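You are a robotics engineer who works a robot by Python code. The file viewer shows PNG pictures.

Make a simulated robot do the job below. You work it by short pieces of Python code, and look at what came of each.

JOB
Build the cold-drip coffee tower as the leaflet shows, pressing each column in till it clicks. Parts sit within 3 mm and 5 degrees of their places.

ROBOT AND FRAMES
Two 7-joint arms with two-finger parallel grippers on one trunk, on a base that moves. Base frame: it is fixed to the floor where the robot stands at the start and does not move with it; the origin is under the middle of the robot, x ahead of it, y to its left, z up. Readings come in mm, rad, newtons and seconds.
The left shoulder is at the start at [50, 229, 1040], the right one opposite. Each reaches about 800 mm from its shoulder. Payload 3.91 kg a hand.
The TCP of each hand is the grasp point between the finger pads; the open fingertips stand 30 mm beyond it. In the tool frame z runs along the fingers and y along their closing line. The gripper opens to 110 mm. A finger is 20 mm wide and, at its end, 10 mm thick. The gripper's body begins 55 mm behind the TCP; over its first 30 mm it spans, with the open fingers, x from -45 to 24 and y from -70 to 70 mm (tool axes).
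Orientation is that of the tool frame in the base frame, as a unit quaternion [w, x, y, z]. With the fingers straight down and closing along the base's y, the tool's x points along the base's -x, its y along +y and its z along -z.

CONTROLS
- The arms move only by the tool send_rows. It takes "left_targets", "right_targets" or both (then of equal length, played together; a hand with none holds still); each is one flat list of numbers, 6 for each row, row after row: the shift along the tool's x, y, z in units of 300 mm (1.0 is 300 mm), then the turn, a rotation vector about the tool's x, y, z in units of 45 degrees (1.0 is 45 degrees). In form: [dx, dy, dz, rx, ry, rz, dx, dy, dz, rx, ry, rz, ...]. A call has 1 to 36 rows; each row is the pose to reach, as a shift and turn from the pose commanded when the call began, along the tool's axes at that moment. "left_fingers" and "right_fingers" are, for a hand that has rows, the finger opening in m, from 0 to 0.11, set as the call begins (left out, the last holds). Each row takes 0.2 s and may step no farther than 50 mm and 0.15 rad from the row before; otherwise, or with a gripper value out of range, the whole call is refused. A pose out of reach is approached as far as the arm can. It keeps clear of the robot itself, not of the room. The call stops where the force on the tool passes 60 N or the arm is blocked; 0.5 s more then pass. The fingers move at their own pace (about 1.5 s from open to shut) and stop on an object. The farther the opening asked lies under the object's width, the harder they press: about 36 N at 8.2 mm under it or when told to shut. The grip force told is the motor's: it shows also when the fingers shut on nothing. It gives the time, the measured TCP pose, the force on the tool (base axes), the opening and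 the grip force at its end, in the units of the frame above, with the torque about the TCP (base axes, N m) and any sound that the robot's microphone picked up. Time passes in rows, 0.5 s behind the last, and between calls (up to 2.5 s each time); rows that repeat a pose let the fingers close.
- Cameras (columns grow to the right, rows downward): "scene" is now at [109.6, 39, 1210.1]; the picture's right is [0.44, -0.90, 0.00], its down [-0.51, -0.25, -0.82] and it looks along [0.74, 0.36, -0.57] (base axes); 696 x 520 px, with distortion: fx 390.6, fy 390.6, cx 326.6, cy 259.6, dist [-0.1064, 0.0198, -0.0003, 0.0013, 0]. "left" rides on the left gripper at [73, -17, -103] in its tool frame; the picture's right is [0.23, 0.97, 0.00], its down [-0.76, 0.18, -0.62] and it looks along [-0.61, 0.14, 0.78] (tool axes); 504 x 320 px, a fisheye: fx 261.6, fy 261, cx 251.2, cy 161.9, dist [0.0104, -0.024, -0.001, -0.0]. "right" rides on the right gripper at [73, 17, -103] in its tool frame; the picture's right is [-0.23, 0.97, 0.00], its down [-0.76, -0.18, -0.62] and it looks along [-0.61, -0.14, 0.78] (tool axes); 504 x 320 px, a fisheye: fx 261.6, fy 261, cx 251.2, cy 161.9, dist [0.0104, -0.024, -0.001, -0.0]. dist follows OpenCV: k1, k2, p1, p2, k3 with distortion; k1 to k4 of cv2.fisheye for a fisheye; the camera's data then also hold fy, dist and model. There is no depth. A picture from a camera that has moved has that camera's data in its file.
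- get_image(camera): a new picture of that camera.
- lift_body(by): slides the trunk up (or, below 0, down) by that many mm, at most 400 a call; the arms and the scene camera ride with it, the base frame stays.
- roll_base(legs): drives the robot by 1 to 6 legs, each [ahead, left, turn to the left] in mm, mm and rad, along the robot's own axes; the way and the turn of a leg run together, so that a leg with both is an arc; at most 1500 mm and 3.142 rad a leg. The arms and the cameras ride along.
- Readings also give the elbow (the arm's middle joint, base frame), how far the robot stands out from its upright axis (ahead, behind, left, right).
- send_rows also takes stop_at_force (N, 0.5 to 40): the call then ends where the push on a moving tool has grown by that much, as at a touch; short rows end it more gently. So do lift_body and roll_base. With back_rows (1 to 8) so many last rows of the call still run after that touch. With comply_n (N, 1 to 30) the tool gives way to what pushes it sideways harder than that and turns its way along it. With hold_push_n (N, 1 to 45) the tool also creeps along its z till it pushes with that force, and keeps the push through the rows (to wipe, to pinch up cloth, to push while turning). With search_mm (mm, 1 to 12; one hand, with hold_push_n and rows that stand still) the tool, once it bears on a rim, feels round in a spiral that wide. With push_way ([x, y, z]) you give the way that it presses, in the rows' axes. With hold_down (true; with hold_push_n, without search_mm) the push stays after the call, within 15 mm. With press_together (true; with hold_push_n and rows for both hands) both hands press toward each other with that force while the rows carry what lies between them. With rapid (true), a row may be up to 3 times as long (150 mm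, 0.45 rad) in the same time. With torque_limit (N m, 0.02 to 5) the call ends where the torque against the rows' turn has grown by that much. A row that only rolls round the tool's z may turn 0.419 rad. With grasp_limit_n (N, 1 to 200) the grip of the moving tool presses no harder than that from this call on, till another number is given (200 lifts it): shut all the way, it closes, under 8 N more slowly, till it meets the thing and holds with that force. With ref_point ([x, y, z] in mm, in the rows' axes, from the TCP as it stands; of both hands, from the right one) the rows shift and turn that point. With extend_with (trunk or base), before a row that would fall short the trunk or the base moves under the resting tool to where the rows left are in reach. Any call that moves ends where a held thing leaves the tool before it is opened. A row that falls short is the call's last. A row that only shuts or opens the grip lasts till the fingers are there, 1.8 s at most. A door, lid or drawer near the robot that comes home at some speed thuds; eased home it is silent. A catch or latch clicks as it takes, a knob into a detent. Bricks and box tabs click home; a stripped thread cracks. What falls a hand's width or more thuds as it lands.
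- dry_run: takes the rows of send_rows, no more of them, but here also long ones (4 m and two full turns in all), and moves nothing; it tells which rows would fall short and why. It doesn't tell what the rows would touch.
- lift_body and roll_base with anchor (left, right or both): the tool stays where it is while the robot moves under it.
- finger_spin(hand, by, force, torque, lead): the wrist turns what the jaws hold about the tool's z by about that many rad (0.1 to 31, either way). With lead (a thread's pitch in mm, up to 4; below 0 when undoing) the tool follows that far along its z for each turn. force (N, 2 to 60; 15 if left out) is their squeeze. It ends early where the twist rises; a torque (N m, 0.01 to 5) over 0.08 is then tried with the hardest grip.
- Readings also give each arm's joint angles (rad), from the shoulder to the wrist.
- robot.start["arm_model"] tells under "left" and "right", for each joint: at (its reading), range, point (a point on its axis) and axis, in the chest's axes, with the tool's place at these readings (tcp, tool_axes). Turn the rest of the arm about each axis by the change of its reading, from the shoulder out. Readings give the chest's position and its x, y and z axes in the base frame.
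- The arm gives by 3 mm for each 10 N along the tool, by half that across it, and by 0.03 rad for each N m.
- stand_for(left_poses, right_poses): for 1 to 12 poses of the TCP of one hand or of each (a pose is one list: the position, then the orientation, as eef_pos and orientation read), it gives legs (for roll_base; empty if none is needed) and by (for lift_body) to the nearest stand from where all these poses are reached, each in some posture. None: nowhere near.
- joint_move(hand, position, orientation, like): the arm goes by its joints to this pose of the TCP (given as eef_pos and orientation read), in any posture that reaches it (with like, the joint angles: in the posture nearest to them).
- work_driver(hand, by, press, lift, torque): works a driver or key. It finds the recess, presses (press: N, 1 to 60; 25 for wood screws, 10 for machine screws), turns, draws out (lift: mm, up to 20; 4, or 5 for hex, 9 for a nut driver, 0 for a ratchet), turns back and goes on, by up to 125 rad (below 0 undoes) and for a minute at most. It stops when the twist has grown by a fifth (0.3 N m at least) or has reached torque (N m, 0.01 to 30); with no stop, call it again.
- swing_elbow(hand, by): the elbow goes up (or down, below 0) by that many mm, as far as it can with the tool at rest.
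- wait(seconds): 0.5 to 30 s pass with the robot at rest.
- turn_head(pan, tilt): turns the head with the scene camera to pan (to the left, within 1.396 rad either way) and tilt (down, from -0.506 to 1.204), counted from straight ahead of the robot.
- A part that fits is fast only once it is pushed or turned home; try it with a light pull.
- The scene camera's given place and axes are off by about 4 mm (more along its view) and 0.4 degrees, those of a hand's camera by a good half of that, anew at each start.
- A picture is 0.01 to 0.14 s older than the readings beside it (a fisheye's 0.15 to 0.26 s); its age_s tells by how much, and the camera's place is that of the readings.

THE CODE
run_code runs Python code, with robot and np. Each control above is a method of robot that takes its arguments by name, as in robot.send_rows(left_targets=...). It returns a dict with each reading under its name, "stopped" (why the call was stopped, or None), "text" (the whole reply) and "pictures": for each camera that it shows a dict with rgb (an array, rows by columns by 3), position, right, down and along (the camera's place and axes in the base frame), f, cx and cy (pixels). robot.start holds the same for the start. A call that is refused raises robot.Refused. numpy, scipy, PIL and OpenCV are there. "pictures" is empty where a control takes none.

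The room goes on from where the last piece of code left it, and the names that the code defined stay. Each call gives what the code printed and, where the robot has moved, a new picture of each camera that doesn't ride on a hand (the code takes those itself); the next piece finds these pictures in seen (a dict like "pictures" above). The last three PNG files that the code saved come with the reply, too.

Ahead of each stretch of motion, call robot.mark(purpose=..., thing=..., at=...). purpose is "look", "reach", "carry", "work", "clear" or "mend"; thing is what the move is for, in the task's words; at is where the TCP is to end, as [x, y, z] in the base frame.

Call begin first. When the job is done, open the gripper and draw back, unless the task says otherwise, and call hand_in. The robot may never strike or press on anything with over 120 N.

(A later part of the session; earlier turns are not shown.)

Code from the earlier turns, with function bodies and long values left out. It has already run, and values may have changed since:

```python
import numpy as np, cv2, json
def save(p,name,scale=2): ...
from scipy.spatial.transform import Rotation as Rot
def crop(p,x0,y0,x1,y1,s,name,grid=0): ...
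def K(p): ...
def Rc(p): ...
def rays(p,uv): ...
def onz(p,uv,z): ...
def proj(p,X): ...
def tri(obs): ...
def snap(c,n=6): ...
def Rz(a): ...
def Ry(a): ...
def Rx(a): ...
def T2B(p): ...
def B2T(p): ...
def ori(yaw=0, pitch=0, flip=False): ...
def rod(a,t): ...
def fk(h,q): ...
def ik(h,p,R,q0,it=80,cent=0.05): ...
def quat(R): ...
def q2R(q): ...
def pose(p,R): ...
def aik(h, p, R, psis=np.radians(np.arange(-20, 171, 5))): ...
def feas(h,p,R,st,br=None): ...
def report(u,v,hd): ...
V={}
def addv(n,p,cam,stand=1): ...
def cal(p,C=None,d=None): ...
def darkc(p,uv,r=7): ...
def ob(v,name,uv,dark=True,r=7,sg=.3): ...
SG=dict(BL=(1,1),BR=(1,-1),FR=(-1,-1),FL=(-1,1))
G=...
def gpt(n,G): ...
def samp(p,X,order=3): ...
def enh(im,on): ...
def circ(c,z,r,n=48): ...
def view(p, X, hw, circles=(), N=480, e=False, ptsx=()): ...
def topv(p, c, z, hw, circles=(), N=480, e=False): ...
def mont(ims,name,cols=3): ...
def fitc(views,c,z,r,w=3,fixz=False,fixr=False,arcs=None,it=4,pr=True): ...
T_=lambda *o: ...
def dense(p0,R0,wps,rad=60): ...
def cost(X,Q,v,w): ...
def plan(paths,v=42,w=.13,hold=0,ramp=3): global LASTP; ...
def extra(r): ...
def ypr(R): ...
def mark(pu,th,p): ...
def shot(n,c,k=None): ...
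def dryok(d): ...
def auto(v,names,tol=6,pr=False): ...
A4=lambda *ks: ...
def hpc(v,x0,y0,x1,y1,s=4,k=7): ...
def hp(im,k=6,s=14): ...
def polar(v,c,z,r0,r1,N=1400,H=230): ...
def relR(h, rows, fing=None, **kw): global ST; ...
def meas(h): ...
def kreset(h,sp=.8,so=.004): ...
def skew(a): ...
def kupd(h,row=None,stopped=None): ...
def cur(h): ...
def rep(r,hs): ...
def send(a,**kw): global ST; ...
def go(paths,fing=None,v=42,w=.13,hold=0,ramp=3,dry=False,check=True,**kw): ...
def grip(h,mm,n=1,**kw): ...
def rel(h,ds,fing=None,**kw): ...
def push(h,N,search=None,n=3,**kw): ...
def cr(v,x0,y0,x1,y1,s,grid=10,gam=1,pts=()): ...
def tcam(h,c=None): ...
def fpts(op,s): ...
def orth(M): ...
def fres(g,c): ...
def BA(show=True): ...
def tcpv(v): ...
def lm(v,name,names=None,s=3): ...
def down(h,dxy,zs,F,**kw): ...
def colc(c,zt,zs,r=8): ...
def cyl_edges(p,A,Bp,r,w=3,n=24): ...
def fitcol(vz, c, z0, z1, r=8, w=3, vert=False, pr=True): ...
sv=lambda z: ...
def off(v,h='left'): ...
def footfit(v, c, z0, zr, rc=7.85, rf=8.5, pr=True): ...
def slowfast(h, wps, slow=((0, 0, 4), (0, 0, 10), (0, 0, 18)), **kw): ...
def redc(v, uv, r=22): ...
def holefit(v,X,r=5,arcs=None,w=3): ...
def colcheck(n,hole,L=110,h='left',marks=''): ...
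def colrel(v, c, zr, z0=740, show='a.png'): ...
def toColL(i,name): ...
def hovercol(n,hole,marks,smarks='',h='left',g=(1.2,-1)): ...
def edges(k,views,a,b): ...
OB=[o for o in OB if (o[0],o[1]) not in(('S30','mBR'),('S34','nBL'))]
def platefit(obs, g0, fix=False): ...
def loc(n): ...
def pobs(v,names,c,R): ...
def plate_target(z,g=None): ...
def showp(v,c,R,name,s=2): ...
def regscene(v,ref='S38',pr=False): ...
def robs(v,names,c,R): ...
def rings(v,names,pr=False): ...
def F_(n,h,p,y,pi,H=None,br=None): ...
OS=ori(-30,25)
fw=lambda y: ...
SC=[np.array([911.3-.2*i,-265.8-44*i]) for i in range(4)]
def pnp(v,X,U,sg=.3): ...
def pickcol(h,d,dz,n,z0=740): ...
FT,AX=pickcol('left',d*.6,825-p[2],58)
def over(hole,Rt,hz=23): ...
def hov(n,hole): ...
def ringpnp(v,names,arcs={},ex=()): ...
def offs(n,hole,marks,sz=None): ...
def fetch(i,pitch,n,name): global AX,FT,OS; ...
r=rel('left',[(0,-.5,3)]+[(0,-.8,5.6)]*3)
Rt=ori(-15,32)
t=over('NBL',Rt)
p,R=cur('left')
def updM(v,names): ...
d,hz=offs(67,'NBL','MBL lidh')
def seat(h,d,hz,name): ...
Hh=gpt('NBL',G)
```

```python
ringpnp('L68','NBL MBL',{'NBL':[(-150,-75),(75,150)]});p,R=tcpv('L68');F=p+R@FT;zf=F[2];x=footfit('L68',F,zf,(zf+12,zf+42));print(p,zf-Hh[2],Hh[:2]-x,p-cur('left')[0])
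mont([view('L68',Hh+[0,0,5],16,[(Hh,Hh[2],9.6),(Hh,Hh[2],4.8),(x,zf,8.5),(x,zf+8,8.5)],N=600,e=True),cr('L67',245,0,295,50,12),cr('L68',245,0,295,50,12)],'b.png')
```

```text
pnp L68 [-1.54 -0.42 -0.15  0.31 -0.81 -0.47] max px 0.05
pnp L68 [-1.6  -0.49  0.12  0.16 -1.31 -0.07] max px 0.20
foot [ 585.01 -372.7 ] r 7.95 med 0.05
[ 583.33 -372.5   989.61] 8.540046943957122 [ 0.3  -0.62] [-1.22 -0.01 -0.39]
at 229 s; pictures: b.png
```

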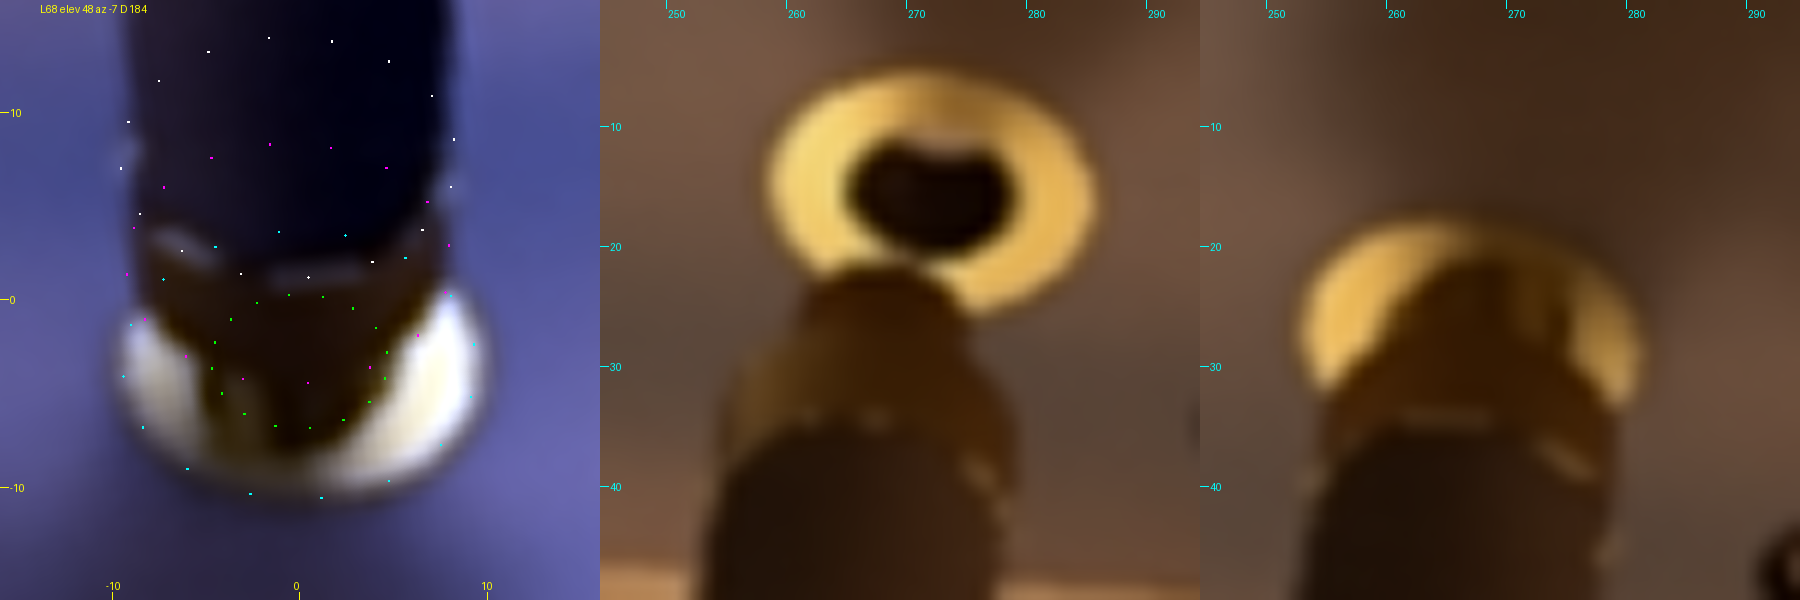

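```python
r=rel('left',[(0,0,1.0),(1.1,-.6,1.0)]+[(1.1,-.6,-z) for z in np.arange(0,22,2)],stop_at_force=10)
if 'heard' in r['text'] and r['stopped']:
    r=rel('left',[(0,0,1.2)]*3);print('pull',B2T(r['left_mean force']))
shot('L69','left');cr('L69',245,0,295,50,10).save('b.png')
```

```text
t231.8 left p [ 586.2 -373.   980.1] ypr [-15.   32.    0.1] cmd [ 586.2 -373.   980.1] F [ 2.8 -0.4  0.3] T [ 0.   -0.06 -0.01] open 14.9 grip 35.8 elb [ 556.  -61. 1203.] q [ 2.13  0.07 -1.64  2.02  1.5  -1.37  1.72] H 1040.5
   ! ['heard: snap', "stopped in row 12 (left hand): the force on the tool changed by as much as was asked; the commanded pose now lies on the row's line, as far along as the tool got"]
t232.5 left p [ 586.1 -372.8  980.3] ypr [-15.2  32.2  -0. ] cmd [ 586.2 -372.9  981.1] F [ 2.1 -1.7 -4. ] T [-0.12 -0.15  0.05] open 14.9 grip 36.0 elb [ 556.  -59. 1204.] q [ 2.13  0.07 -1.64  2.02  1.5  -1.37  1.72] H 1040.6
pull [ 2.9  -2.   -3.43]
at 233 s; pictures: scene, b.png
```

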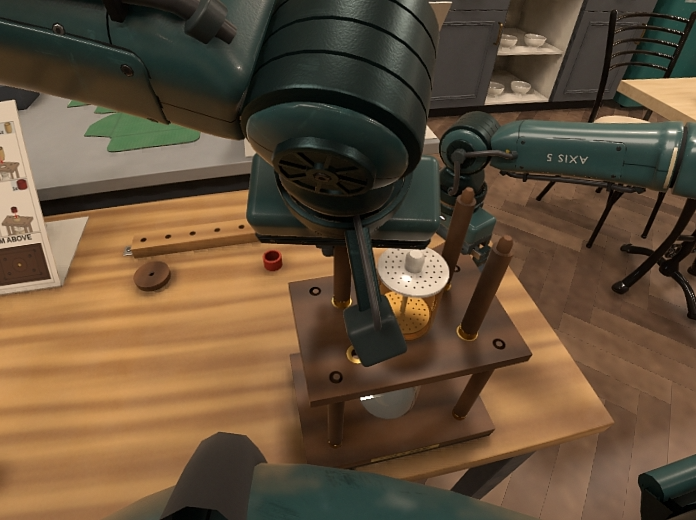

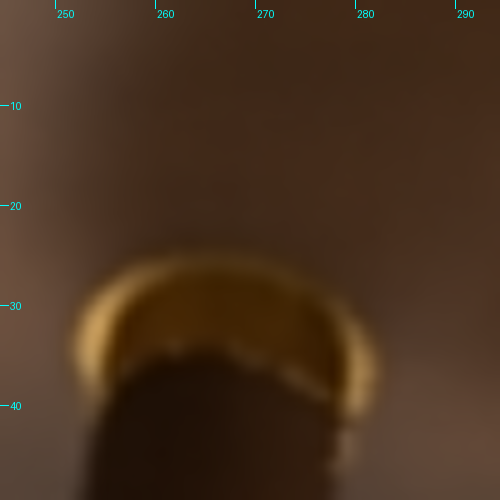

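```python
i=3;OS=ori(-25,35.5);p,R=cur('left');SC[3]=np.array([911,-397.6])
mark('clear','third short column',(*p[:2],1062));grip('left',28)
mark('reach','fourth short column',(*SC[i],826))
go(dict(left=[((*p[:2],1068),R,18),((740,-370,1060),OS,70),((*SC[i],940),OS,25),((*SC[i],898),OS)]),fing=dict(left=31))
go(dict(left=[((*SC[i],836),OS)]),v=20,ramp=2)
shot('L70','left');shot('S70','scene');d,p=colrel('L70',SC[i],(765,825),show='b.png');assert np.linalg.norm(d)<5
FT,AX=pickcol('left',d*.6,825.5-p[2],71)
regscene('S70');updM('S70','nFL mBL mFL mFR')
Rt=ori(-60,35.5);t=over('NFL',Rt,20);p,R=cur('left')
mark('carry','fourth short column',t-[0,0,20])
slowfast('left',[((*p[:2],885),OS,20),((800,-345,990),OS,60),((545,-280,1030),Rt,70),((*t[:2],1030),Rt,18),(t,)])
hov(72,'NFL')
```

```text
t233.5 left p [ 583.9 -371.7  978.5] ypr [-15.1  31.9  -0. ] cmd [ 586.2 -372.9  981.1] F [ 1.2 -0.1  0. ] T [-0.02 -0.03 -0.02] open 27.9 grip 0.1 elb [ 552.  -60. 1204.] q [ 2.13  0.07 -1.64  2.02  1.5  -1.37  1.72] H 1040.7
t236.9 left p [ 912.5 -397.1  895.6] ypr [-24.6  35.4  -0.1] cmd [ 911.6 -397.3  897. ] F [0.7 0.7 0.4] T [ 0.04 -0.02  0.02] open 30.9 grip 0.1 elb [ 588. -152. 1057.] q [ 1.63 -0.22 -1.7   0.59  1.47 -0.96  0.45] H 1042.7
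t238.4 left p [ 911.2 -396.4  836.1] ypr [-24.6  35.4  -0.1] cmd [ 911.1 -397.2  836. ] F [-0.5 -0.1 -0.8] T [ 0.02 -0.02  0.01] open 30.9 grip 0.0 elb [ 587. -152. 1026.] q [ 1.52 -0.23 -1.72  0.58  1.4  -0.88  0.47] H 1042.7
tcp [ 909.48 -396.36  836.36] [-24.75  35.52  -0.1 ] col [ 910.11 -396.41] rel [ 0.62 -0.05]
t239.3 left p [ 910.5 -399.6  825.4] ypr [-24.6  35.4  -0.1] cmd [ 911.2 -397.8  825.2] F [-0.2 -0.2 -0.3] T [-0.06 -0.01  0.  ] open 30.9 grip 0.1 elb [ 585. -154. 1017.] q [ 1.5  -0.24 -1.72  0.56  1.39 -0.87  0.47] H 1042.7
t240.1 left p [ 910.6 -397.   825.6] ypr [-24.7  35.4  -0.1] cmd [ 911.2 -397.8  825.2] F [ 0.2  0.6 -0.1] T [ 0.08 -0.02  0.01] open 14.5 grip 36.1 elb [ 587. -155. 1018.] q [ 1.5  -0.24 -1.72  0.56  1.38 -0.87  0.47] H 1042.7
tcp [ 909.54 -397.28  826.89] [-24.72  35.5   -0.18] col [ 912.05 -397.98] rel [ 2.5  -0.71]
reg S70 3 [ 0.1  -0.04 -0.03  0.01 -0.21 -0.32] max px 0.06
plate [ 554.91 -424.9   896.07] [ 0.01 -0.    0.43] max px 0.33939061968760603
t244.6 left p [ 519.9 -372.8 1002.3] ypr [-59.9  35.4  -0.1] cmd [ 522.1 -371.7 1002.7] F [ 0.7 -0.6  0.4] T [-0.01  0.01 -0.01] open 14.5 grip 35.4 elb [ 554.   12. 1185.] q [ 2.07  0.3  -1.5   2.25  1.55 -1.08  1.05] H 1041.5
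reg S72 4 [ 0.1   0.06  0.03  0.08  0.09 -0.18] max px 0.11
at 245 s; pictures: scene, a.png, c.png, b.png
```

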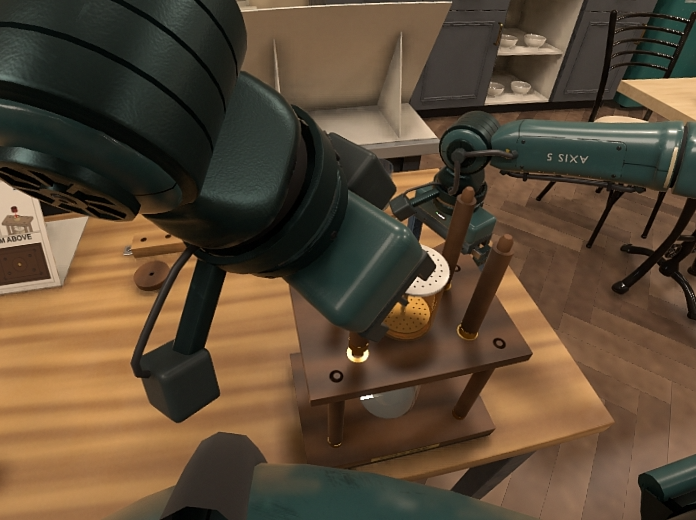

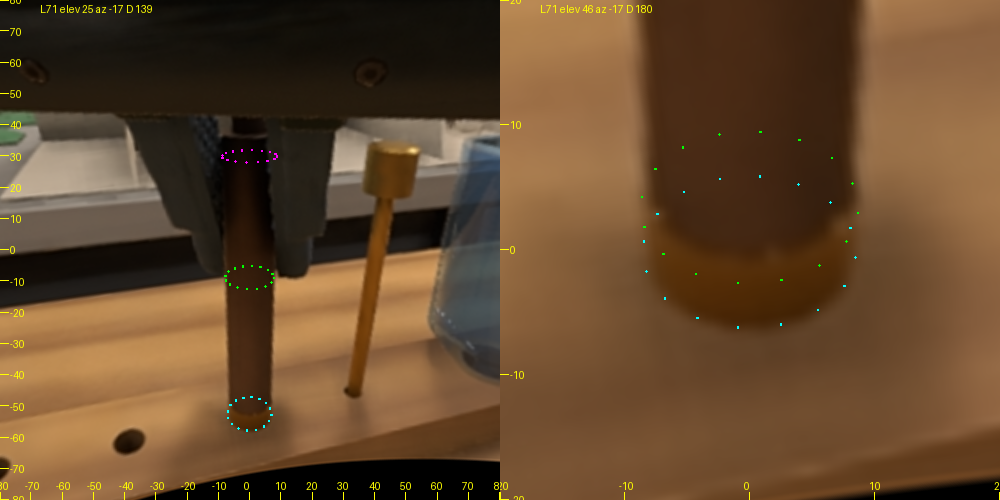

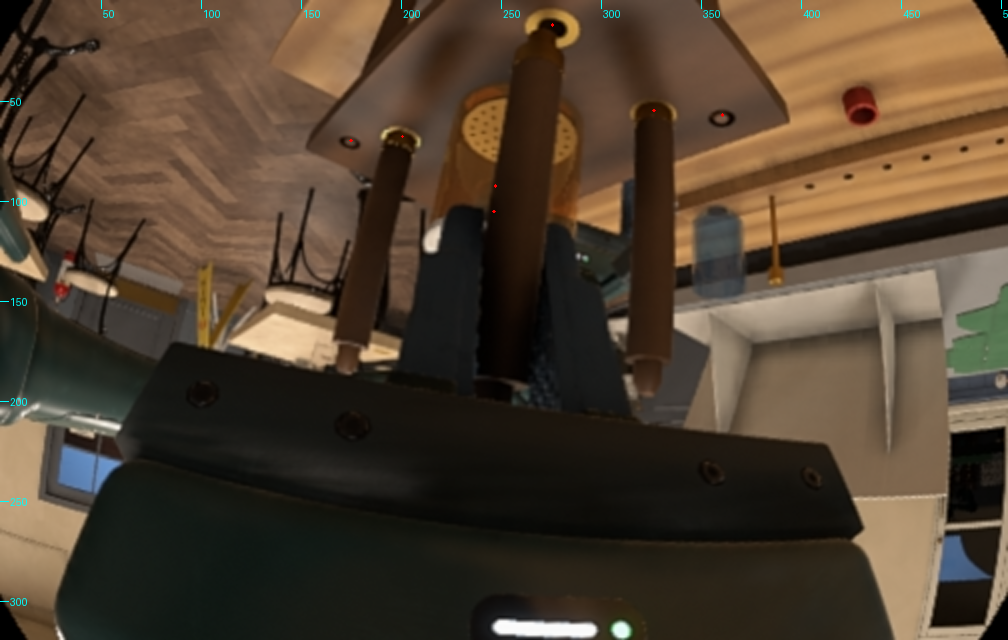

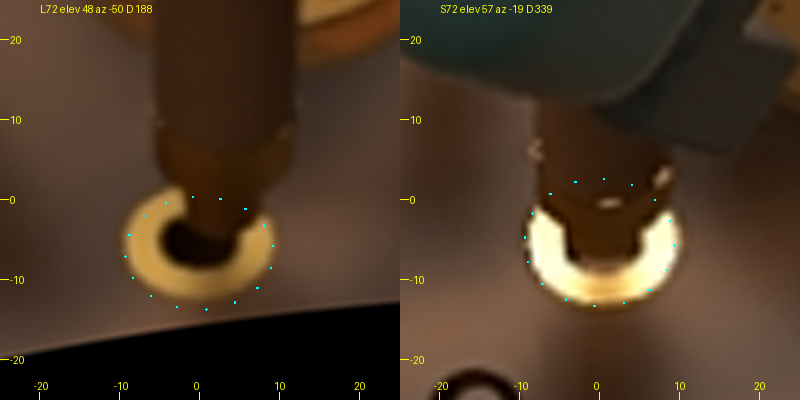

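```python
updM('S72','nFL mFL mFR')
d,hz=offs(72,'NFL','MBL MFR',(2,11))
Hh=gpt('NFL',G);x=Hh[:2]-d;zf=Hh[2]+hz
mont([view(k,Hh+[0,0,12],18,[(Hh,Hh[2],9.6),(x,zf,8.5),(x,zf+8,8.5),(x,zf-9,4.5)],N=700,e=True) for k in('L72','S72')],'b.png')
```

```text
plate [ 554.91 -425.09  895.92] [ 0.  -0.   0.4] max px 0.3165553865457582
pnp L72 [-0.06 -1.05 -0.63  0.84 -0.   -0.09] max px 0.05
pnp L72 [-0.11 -1.41 -0.06  0.55  1.53 -0.47] max px 0.19
foot [ 521.15 -373.53] r 8.01 med 0.07
tcp [ 519.63 -371.63 1002.25] [-59.66  35.38  -0.18] axis [ 0.05 -0.1  57.3 ] above 19.44556820431967 to hole [3.42 0.2 ] true-cmd [-2.49  0.04 -0.49]
col [ 520.09 -372.19  520.09 -372.19    7.9 ] n 194 med 0.0
two views [ 4.49 -1.14]
at 245 s; pictures: b.png
```

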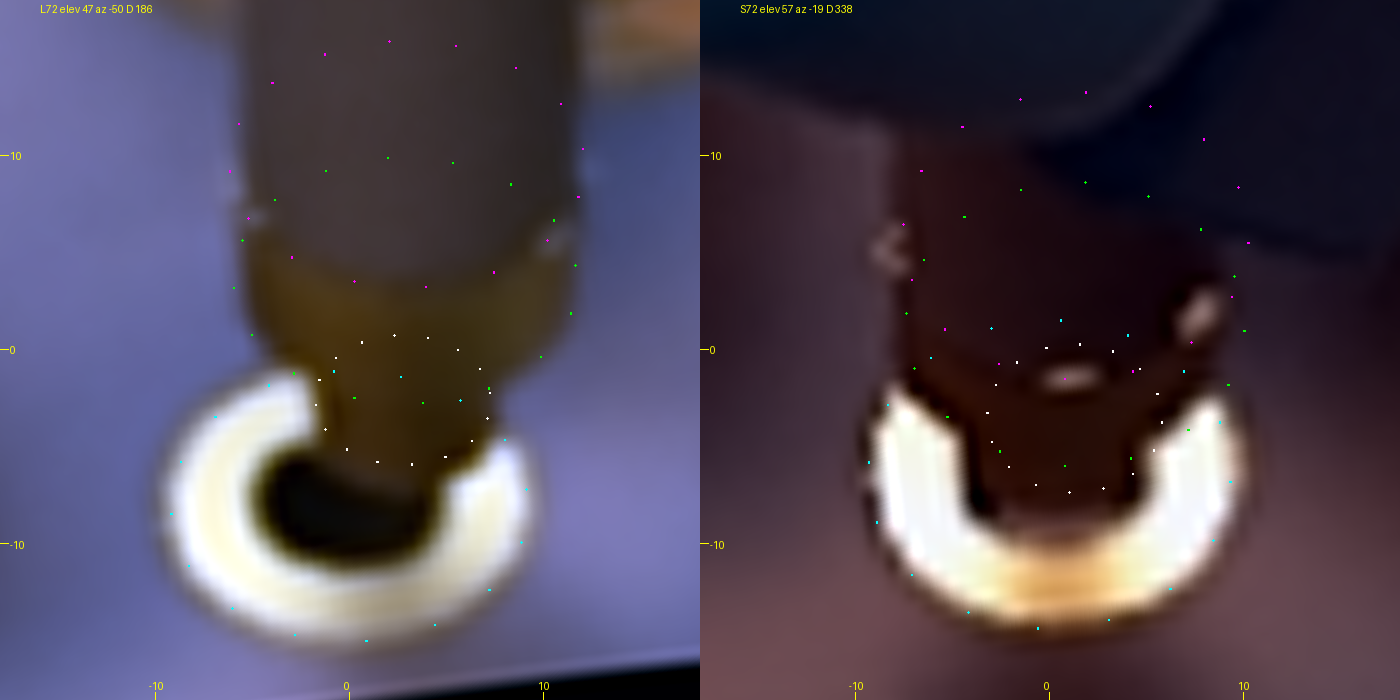

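```python
rel('left',[(2,-.5,-1.5),(3.7,-1,-3.5),(3.7,-1,-5),(3.7,-1,-6.5)])
shot('L73','left');shot('S73','scene');regscene('S73')
NEAR=[(-180,-75),(75,180)]
d,hz=offs(73,'NFL','MBL MFR');Hh=gpt('NFL',G);x=Hh[:2]-d;zf=Hh[2]+hz
mont([view(k,Hh+[0,0,8],18,[(Hh,Hh[2],9.6),(x,zf,8.5),(x,zf+8,8.5),(x,zf-9,4.5)],N=600,e=True) for k in('L73','S73')],'b.png')
```

```text
t245.7 left p [ 524.5 -372.4  996.7] ypr [-59.9  35.4  -0.1] cmd [ 525.6 -372.6  996.3] F [ 0.2  0.2 -0.9] T [0.   0.04 0.02] open 14.5 grip 36.2 elb [ 555.   12. 1181.] q [ 2.05  0.3  -1.51  2.25  1.52 -1.07  1.05] H 1041.5
reg S73 4 [ 0.07  0.06  0.06 -0.02  0.09 -0.37] max px 0.07
pnp L73 [ 1.04 -0.47 -0.37  0.41  0.59  0.34] max px 0.04
pnp L73 [ 0.85 -0.32 -0.53 -0.18  2.32  0.67] max px 0.23
foot [ 525.89 -373.3 ] r 7.99 med 0.08
tcp [ 524.3  -371.28  996.68] [-59.63  35.47  -0.13] axis [-0.02 -0.04 57.3 ] above 13.879642225440762 to hole [-1.32 -0.03] true-cmd [-1.31  1.35  0.34]
at 246 s; pictures: scene, b.png
```

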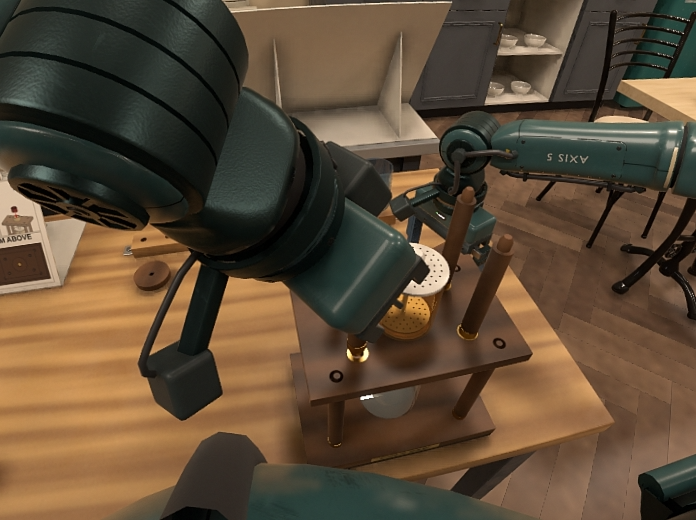

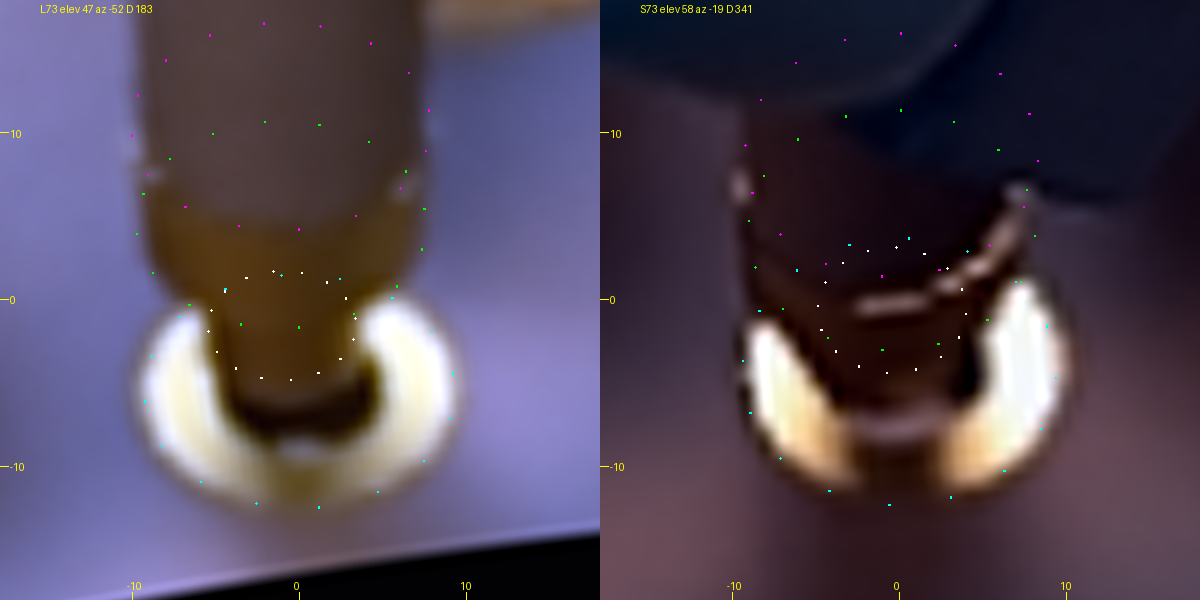

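```python
p,R=cur('left');mark('work','fourth short column',p-[0,0,14])
r=rel('left',[(-.3,-1.1,-z) for z in [.5,1.5]+list(np.arange(3,27,2))],stop_at_force=10)
if 'heard' in r['text'] and r['stopped']:
    r=rel('left',[(0,0,1.2)]*3);print('pull',B2T(r['left_mean force']))
shot('L74','left');shot('S74','scene');regscene('S74')
mont([view(k,Hh+[0,0,8],18,N=450) for k in('L74','S74')],'b.png')
```

```text
t248.9 left p [ 524.6 -374.6  980.9] ypr [-59.7  35.5  -0.2] cmd [ 524.6 -374.6  980.9] F [-0.6 -0.   0.2] T [-0.05 -0.06  0.  ] open 14.5 grip 35.9 elb [ 560.    8. 1177.] q [ 2.04  0.29 -1.55  2.26  1.47 -1.05  1.08] H 1041.2
   ! ['heard: snap', "stopped in row 13 (left hand): the force on the tool changed by as much as was asked; the commanded pose now lies on the row's line, as far along as the tool got"]
t249.6 left p [ 524.8 -374.7  981. ] ypr [-59.9  35.4  -0.2] cmd [ 524.7 -374.7  981.6] F [-0.7 -0.2 -2.3] T [-0.05 -0.04 -0.02] open 14.5 grip 36.0 elb [ 560.    8. 1177.] q [ 2.04  0.29 -1.55  2.26  1.47 -1.05  1.08] H 1041.3
pull [ 0.27  0.04 -2.17]
reg S74 4 [-0.09 -0.06  0.04  0.05  0.47 -0.26] max px 0.07
at 250 s; pictures: scene, b.png
```

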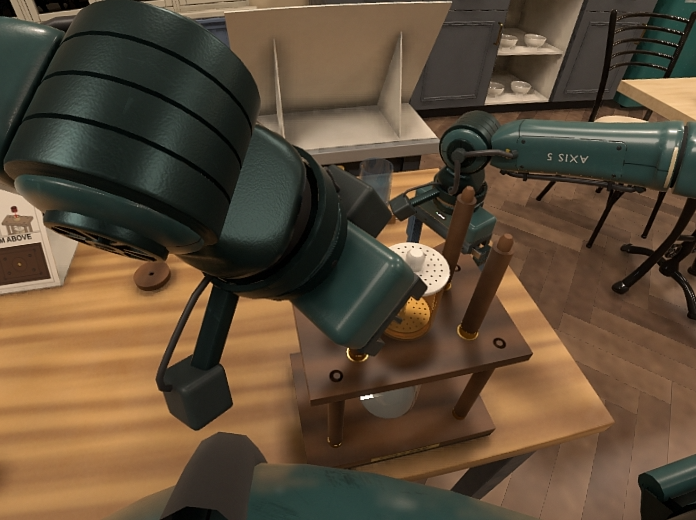

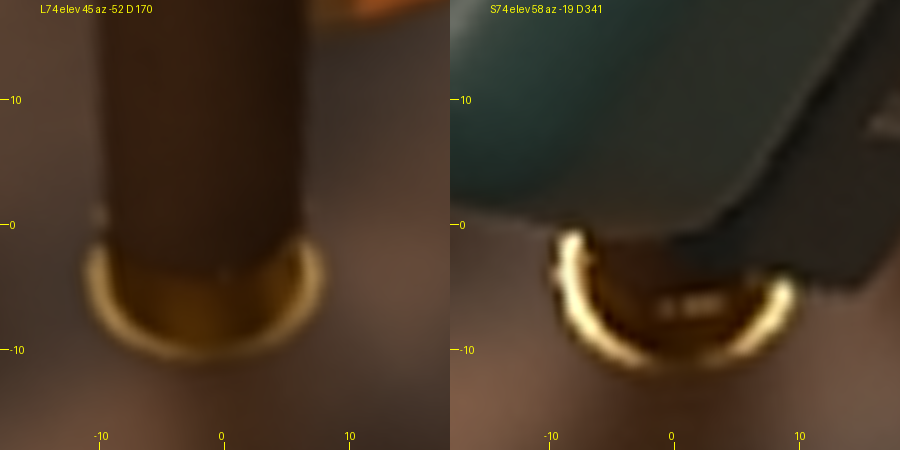

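```python
VA=fitc(['S0','S2','L2','L3'],(531,84.5),758,19,w=2,arcs=[(-100,100)])
p,R=cur('left');mark('clear','fourth short column',(*p[:2],1062));grip('left',28)
mark('reach','brass valve',(*VA[:2],770))
go(dict(left=[((*p[:2],1066),R,18),((570,-170,1020),ori(-45,10),80),((*VA[:2],900),ori(-30),50),((*VA[:2],805),)]),fing=dict(left=58))
shot('L75','left');shot('S75','scene');shot('R75','right');regscene('S75');updM('S75','mBL mFL mFR')
PEG={}
for s in SG:
    X=gpt('N'+s,G);x=fitc(['S75'],X,1011.5,2.6,w=2.2,fixz=True,pr=False);PEG[s]=x[:3];print(s,x[:2]-X[:2],x[3])
mont([view('S75',gpt('N'+s,G)+[0,0,110],16,[(gpt('N'+s,G),1000.5,7.9),(PEG[s],1011.5,2.6)],N=370) for s in SG],'a.png',4)
auto('R75',A4('t'));BA(False);p,R=tcpv('R75');gt=G['t'].copy();print(p,ypr(R),gt,np.degrees(gt[3])-90,cur('right')[0])
x=fitc(['L75'],VA,VA[2],19,w=3,fixz=True,arcs=[(-100,100)]);print(tcpv('L75')[0])
mont([view(v,(*VA[:2],742),32,[(x if v=='L75' else VA,VA[2],VA[3]),(VA,720,13),(VA,737,19)],N=480) for v in('L75','L3','L0')],'b.png')
```

```text
circle ['S0', 'S2', 'L2', 'L3'] [531.22  84.68 757.66  18.36] n 115 med 0.49
t250.2 left p [ 525.4 -374.3  982.1] ypr [-59.7  35.5  -0.2] cmd [ 524.7 -374.7  981.6] F [ 0.2 -0.1  0.1] T [-0.01 -0.    0.01] open 28.6 grip 0.1 elb [ 560.    8. 1177.] q [ 2.04  0.29 -1.55  2.26  1.48 -1.05  1.08] H 1041.4
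t254.4 left p [532.5  87.1 806.3] ypr [-30.1   0.    0.1] cmd [531.8  85.5 805.7] F [-0.7 -0.4  0.1] T [ 0.02 -0.    0.02] open 57.6 grip 0.1 elb [ 280.  246. 1039.] q [ 1.6   1.66 -1.78  2.29  1.45 -1.44  0.1 ] H 1041.9
reg S75 5 [-0.08  0.01  0.01  0.21  0.35 -0.15] max px 0.20
plate [ 555.07 -425.25  895.52] [-0.01  0.    0.37] max px 0.38292761481784515
BL [ 1.09 -0.5 ] 2.8404641745834693
BR [ 0.84 -0.84] 2.862109909801045
FR [ 0.44 -0.8 ] 2.7884797558169474
FL [ 0.75 -0.23] 2.8400107536435795
[ 733.08 -563.95  777.5 ] [-68.35   0.25   0.01] [ 735.08 -565.71  730.77    0.38] -68.51274630953414 [ 734.35 -564.62  777.6 ]
circle ['L75'] [531.28  82.96 757.66  17.01] n 40 med 0.17
[531.71  86.93 805.73]
at 254 s; pictures: scene, a.png, b.png
```

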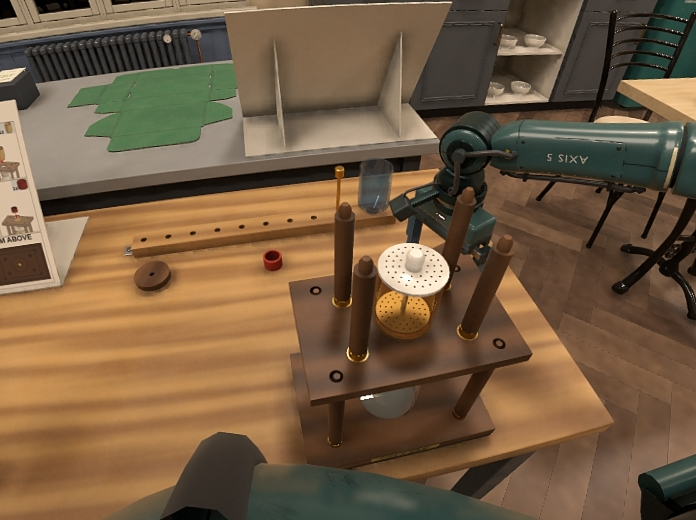

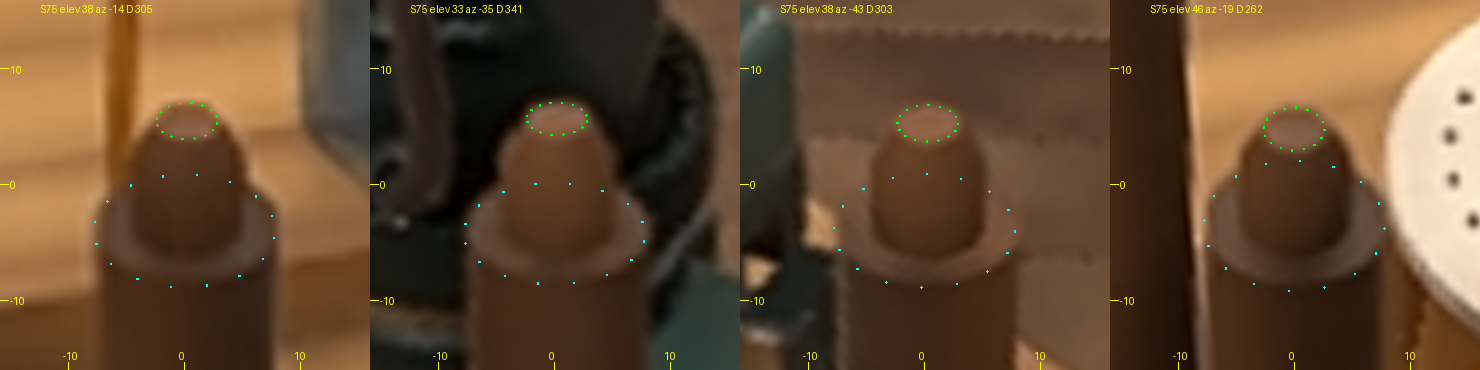

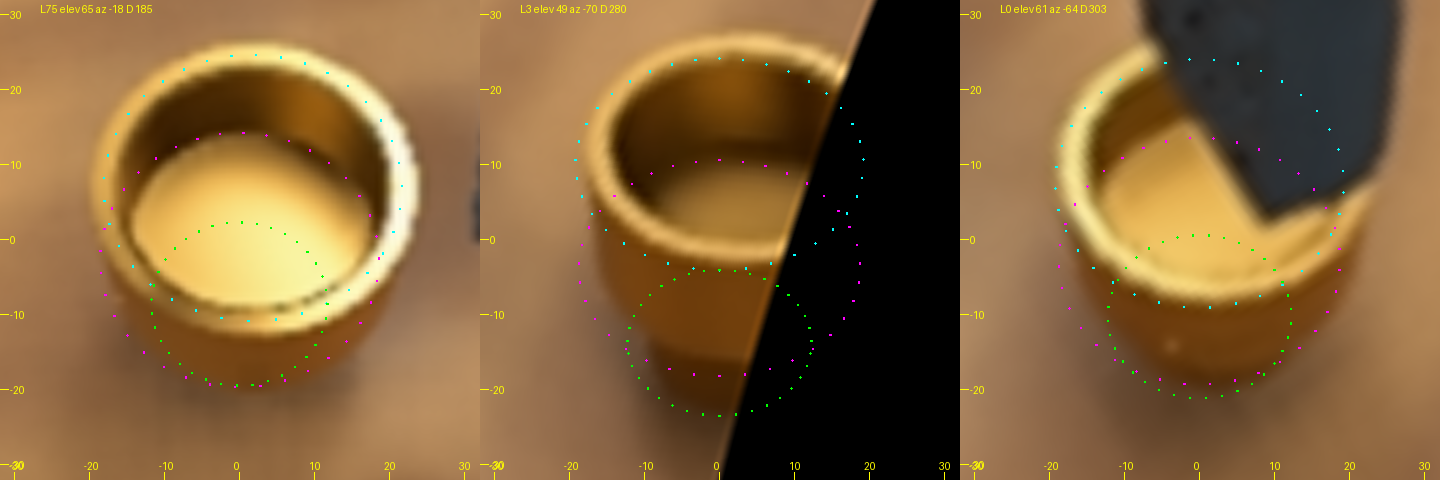

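```python
mark('reach','top plate',(*gt[:2],752.5))
d=np.array([1.4,-1.3,-25.])
r=rel('right',[d*[.6,.6,.12],d*[1,1,.3],d*[1,1,.5],d*[1,1,.66],d*[1,1,.8],d*[1,1,.92],d],stop_at_force=5)
shot('R76','right');auto('R76','tBL tFL');BA(False);p,R=tcpv('R76');print(p,ypr(R),G['t'][:3]-p)
lm('R76','a.png',A4('t'),2)
if not r['stopped'] and 750.6<p[2]<754:
    grip('right',0,grasp_limit_n=200)
```

```text
t256.2 right p [ 733.4 -565.   752.7] ypr [-68.4   0.1   0.1] cmd [ 735.  -565.6  752.6] F [0.  0.  0.2] T [ 0.04 -0.    0.04] open 109.8 grip 0.0 elb [ 509. -744. 1033.] q [ 1.56  0.87 -1.87  1.6  -1.59  1.26 -1.2 ] H 1041.9
[ 733.66 -565.32  752.79] [-68.2    0.21  -0.07] [  1.34  -0.29 -21.97]
t257.3 right p [ 733.4 -565.   752.9] ypr [-68.2   0.1   0.1] cmd [ 735.  -565.6  752.6] F [0.7 0.3 1.7] T [ 0.   -0.13  0.03] open 99.1 grip 35.6 elb [ 509. -744. 1033.] q [ 1.56  0.87 -1.87  1.6  -1.59  1.26 -1.2 ] H 1041.9
at 257 s; pictures: scene, a.png
```

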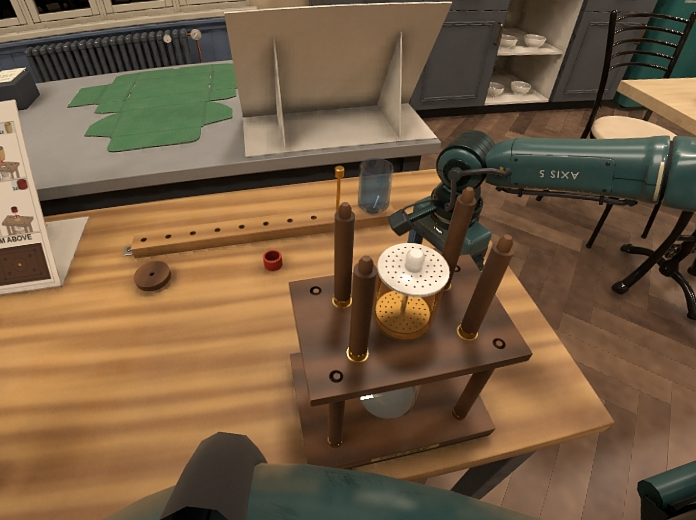

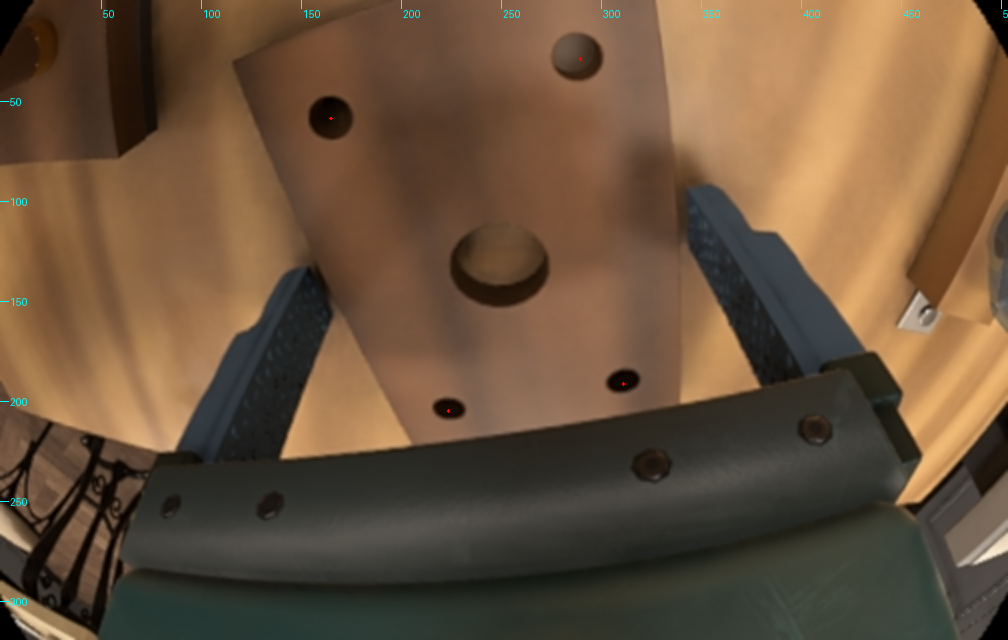

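```python
OB=[o for o in OB if o[0]!='R76' and not(o[0] in('R56','R75') and o[1]=='tBL')];BA(False)
def tobs(v,names,c,R,w=2.2):
    out=[]
    for n in names.split():
        l=np.zeros(3) if n=='C' else loc(n);X=c+R@l;x=fitc([v],X,X[2],13.7 if n=='C' else 5.6,w=w,fixz=True,fixr=True,pr=False);out.append((v,l,proj(V[v],x[:3])[0]))
    return out
shot('R77','right');p,R=tcpv('R77');g0=np.r_[p[:2],p[2]-22,G['t'][3]]
c,Rp=platefit(tobs('R77','tBL tBR tFR tFL C',g0[:3],Rz(g0[3])),g0,True);PH=(R.T@(c-p),R.T@Rp);print(PH[0])
pg=np.array([PEG[s] for s in SG]);GP=np.r_[(pg.mean(0)[:2]+G['M'][:2])/2,1012,G['M'][3]];print(GP)
t,Rt=plate_target(1030.5,GP);mark('carry','top plate',t-[0,0,19]);p,R=cur('right')
slowfast('right',[((p[0]+8,p[1]-5,1085),R,50),((*t[:2],1080),Rt,16),(t,Rt)],slow=((0,0,3),(0,0,10)),v=34)
shot('R78','right');shot('S78','scene');regscene('S78')
p,R=tcpv('R78');c0,R0_=p+R@PH[0],R@PH[1];print(c0,Rot.from_matrix(R0_).as_rotvec(degrees=True))
def showt(v,c,R,name,s=2):
    H,W=V[v]['rgb'].shape[:2];cr(v,0,0,W,H,s,50,pts=proj(V[v],[c+R@loc(n) for n in A4('t')]+[gpt(n,G) for n in A4('M')])).save(name)
showt('R78',c0,R0_,'a.png');showt('S78',c0,R0_,'b.png')
```

```text
plate [ 733.47 -564.9   731.01] [-0.01  0.   21.73] max px 0.17335730461346088
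[-0.81 -0.19 22.  ]
[ 555.64 -425.66 1012.      0.01]
t262.1 right p [ 555.9 -419.5 1052. ] ypr [-89.4   0.3   0.3] cmd [ 555.8 -423.2 1052.2] F [ 0.7 -0.9  0.2] T [ 0.01 -0.02  0.03] open 99.1 grip 36.5 elb [ 469. -707. 1216.] q [ 2.36  0.71 -1.72  2.07 -0.88  1.62 -0.24] H 1041.1
reg S78 5 [-0.09  0.13  0.1   0.31  0.28 -0.09] max px 0.19
[ 555.61 -420.36 1030.65] [-0.19 -0.35  0.77]
at 262 s; pictures: scene, a.png, b.png
```

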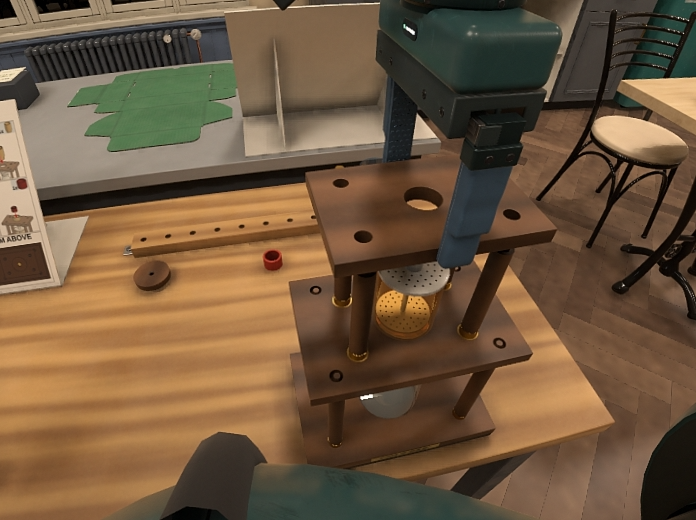

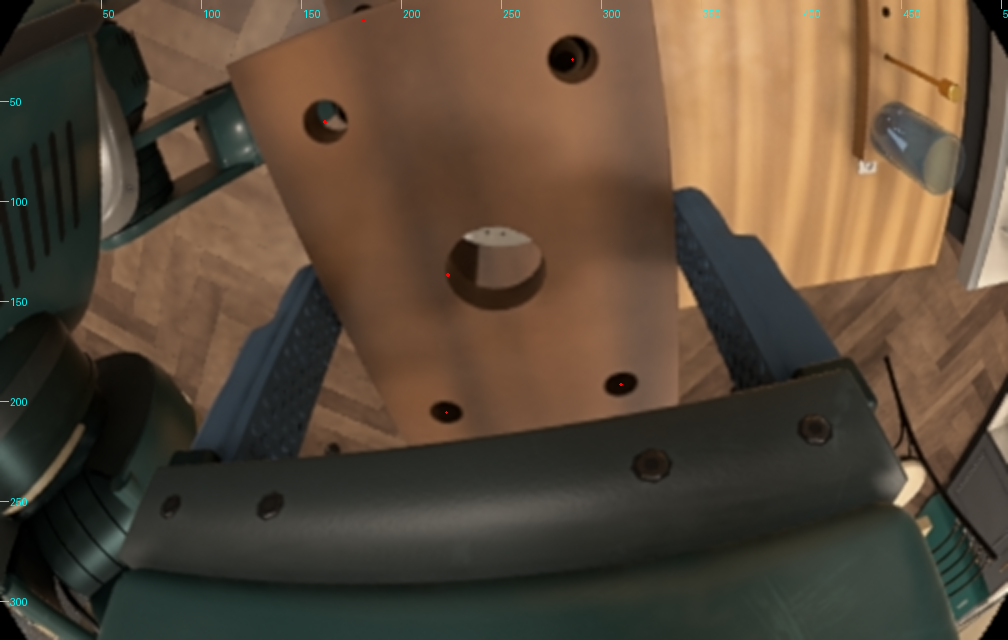

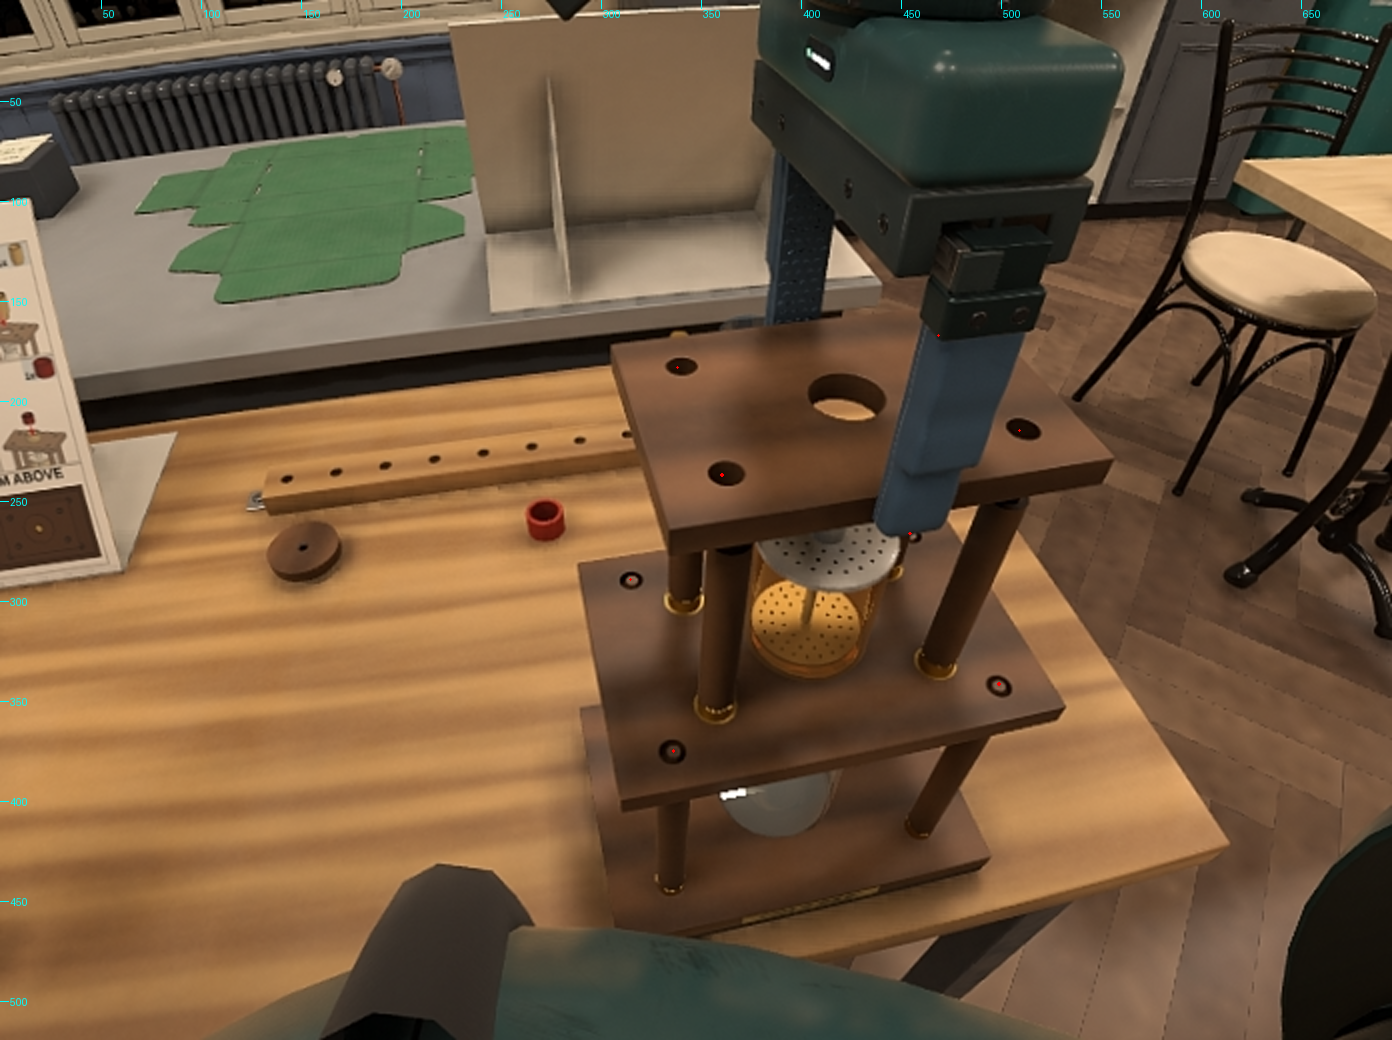

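```python
def topcheck(n,c0,R0_):
    s='S%d'%n;ob_=[(s,loc(k),darkc(V[s],proj(V[s],c0+R0_@loc(k))[0],14)) for k in('tBL','tFL','tFR')]
    c1,R1=platefit(ob_,np.r_[c0,GP[3]],True);c1,R1=platefit(tobs(s,'tBL tFL tFR C',c1,R1,1.6),np.r_[c1[:2],c0[2],GP[3]],True)
    for k in SG:print(k,(PEG[k][:2]+gpt('N'+k,G)[:2])/2-(c1+R1@loc('t'+k))[:2])
    return c1,R1
c1,R1=topcheck(78,c0,R0_);d=GP[:2]-c1[:2];lag=(c1-R@PH[0]-cur('right')[0])[:2];print(d,lag)
d=np.r_[d+.5*lag,0]
rel('right',[d*.5-[0,0,1],d-[0,0,2.5],d-[0,0,4],d-[0,0,5]])
shot('R79','right');shot('S79','scene');regscene('S79');p,R=tcpv('R79');c0,R0_=p+R@PH[0],R@PH[1];print(c0,Rot.from_matrix(R0_).as_rotvec(degrees=True))
c1,R1=topcheck(79,c0,R0_)
```

```text
plate [ 555.66 -421.76 1030.78] [-0.01 -0.    0.86] max px 0.1877717983207674
plate [ 556.03 -421.98 1030.65] [-0.02  0.    0.97] max px 0.2220760491382521
BL [ 0.26 -3.9 ]
BR [-0.84 -4.1 ]
FR [-1.07 -3.51]
FL [ 0.06 -3.2 ]
[-0.4  -3.68] [0.27 2.16]
t263.2 right p [ 554.3 -426.7 1047.4] ypr [-89.8   0.2   0.4] cmd [ 555.2 -426.  1047.2] F [-0.3  0.5 -0.7] T [0.03 0.01 0.01] open 99.1 grip 36.2 elb [ 467. -712. 1213.] q [ 2.36  0.73 -1.73  2.09 -0.89  1.62 -0.24] H 1041.1
reg S79 5 [-0.    0.21  0.21  0.41  0.29 -0.06] max px 0.19
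[ 553.93 -425.49 1025.42] [-0.14 -0.2   0.27]
plate [ 553.92 -427.48 1025.51] [-0.01 -0.    0.4 ] max px 0.1454491392410091
plate [ 553.9  -427.59 1025.56] [-0.    0.    0.37] max px 0.17067810968814
BL [1.85 2.01]
BR [1.83 1.83]
FR [1.6  1.79]
FL [1.65 2.08]
at 263 s; pictures: scene
```

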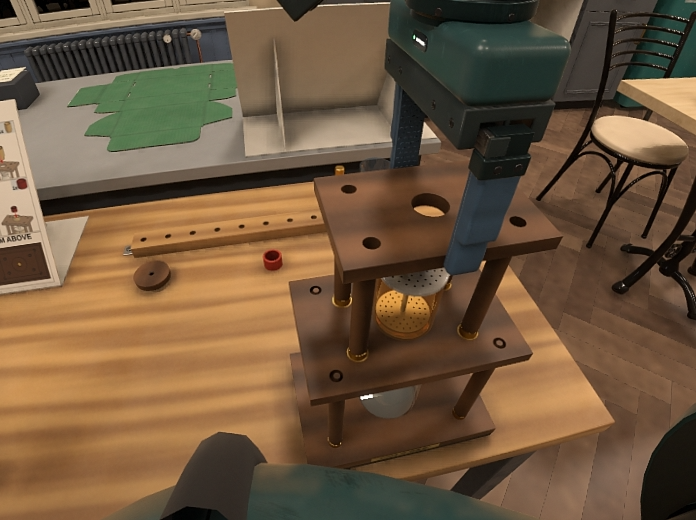

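```python
down('right',(.9,.5),[.7,1.8]+list(np.arange(3,22,1.5)),9)
shot('R80','right');shot('S80','scene');regscene('S80');p,R=tcpv('R80');c0,R0_=p+R@PH[0],R@PH[1];print(c0,Rot.from_matrix(R0_).as_rotvec(degrees=True))
cr('S80',280,150,580,400,4,50).save('a.png');showt('R80',c0,R0_,'b.png')
```

```text
t266.2 right p [ 556.6 -426.1 1035. ] ypr [-89.9   0.1   0.1] cmd [ 556.6 -426.1 1035. ] F [-0.1 -0.2  0.9] T [0.01 0.01 0.02] open 99.1 grip 35.8 elb [ 469. -715. 1209.] q [ 2.34  0.73 -1.75  2.12 -0.91  1.59 -0.23] H 1041.9
   ! ["stopped in row 13 (right hand): the force on the tool changed by as much as was asked; the commanded pose now lies on the row's line, as far along as the tool got"]
reg S80 5 [-0.09  0.13  0.1   0.31  0.28 -0.09] max px 0.19
[ 555.48 -425.61 1013.29] [0.08 0.   0.31]
at 266 s; pictures: scene, a.png, b.png
```

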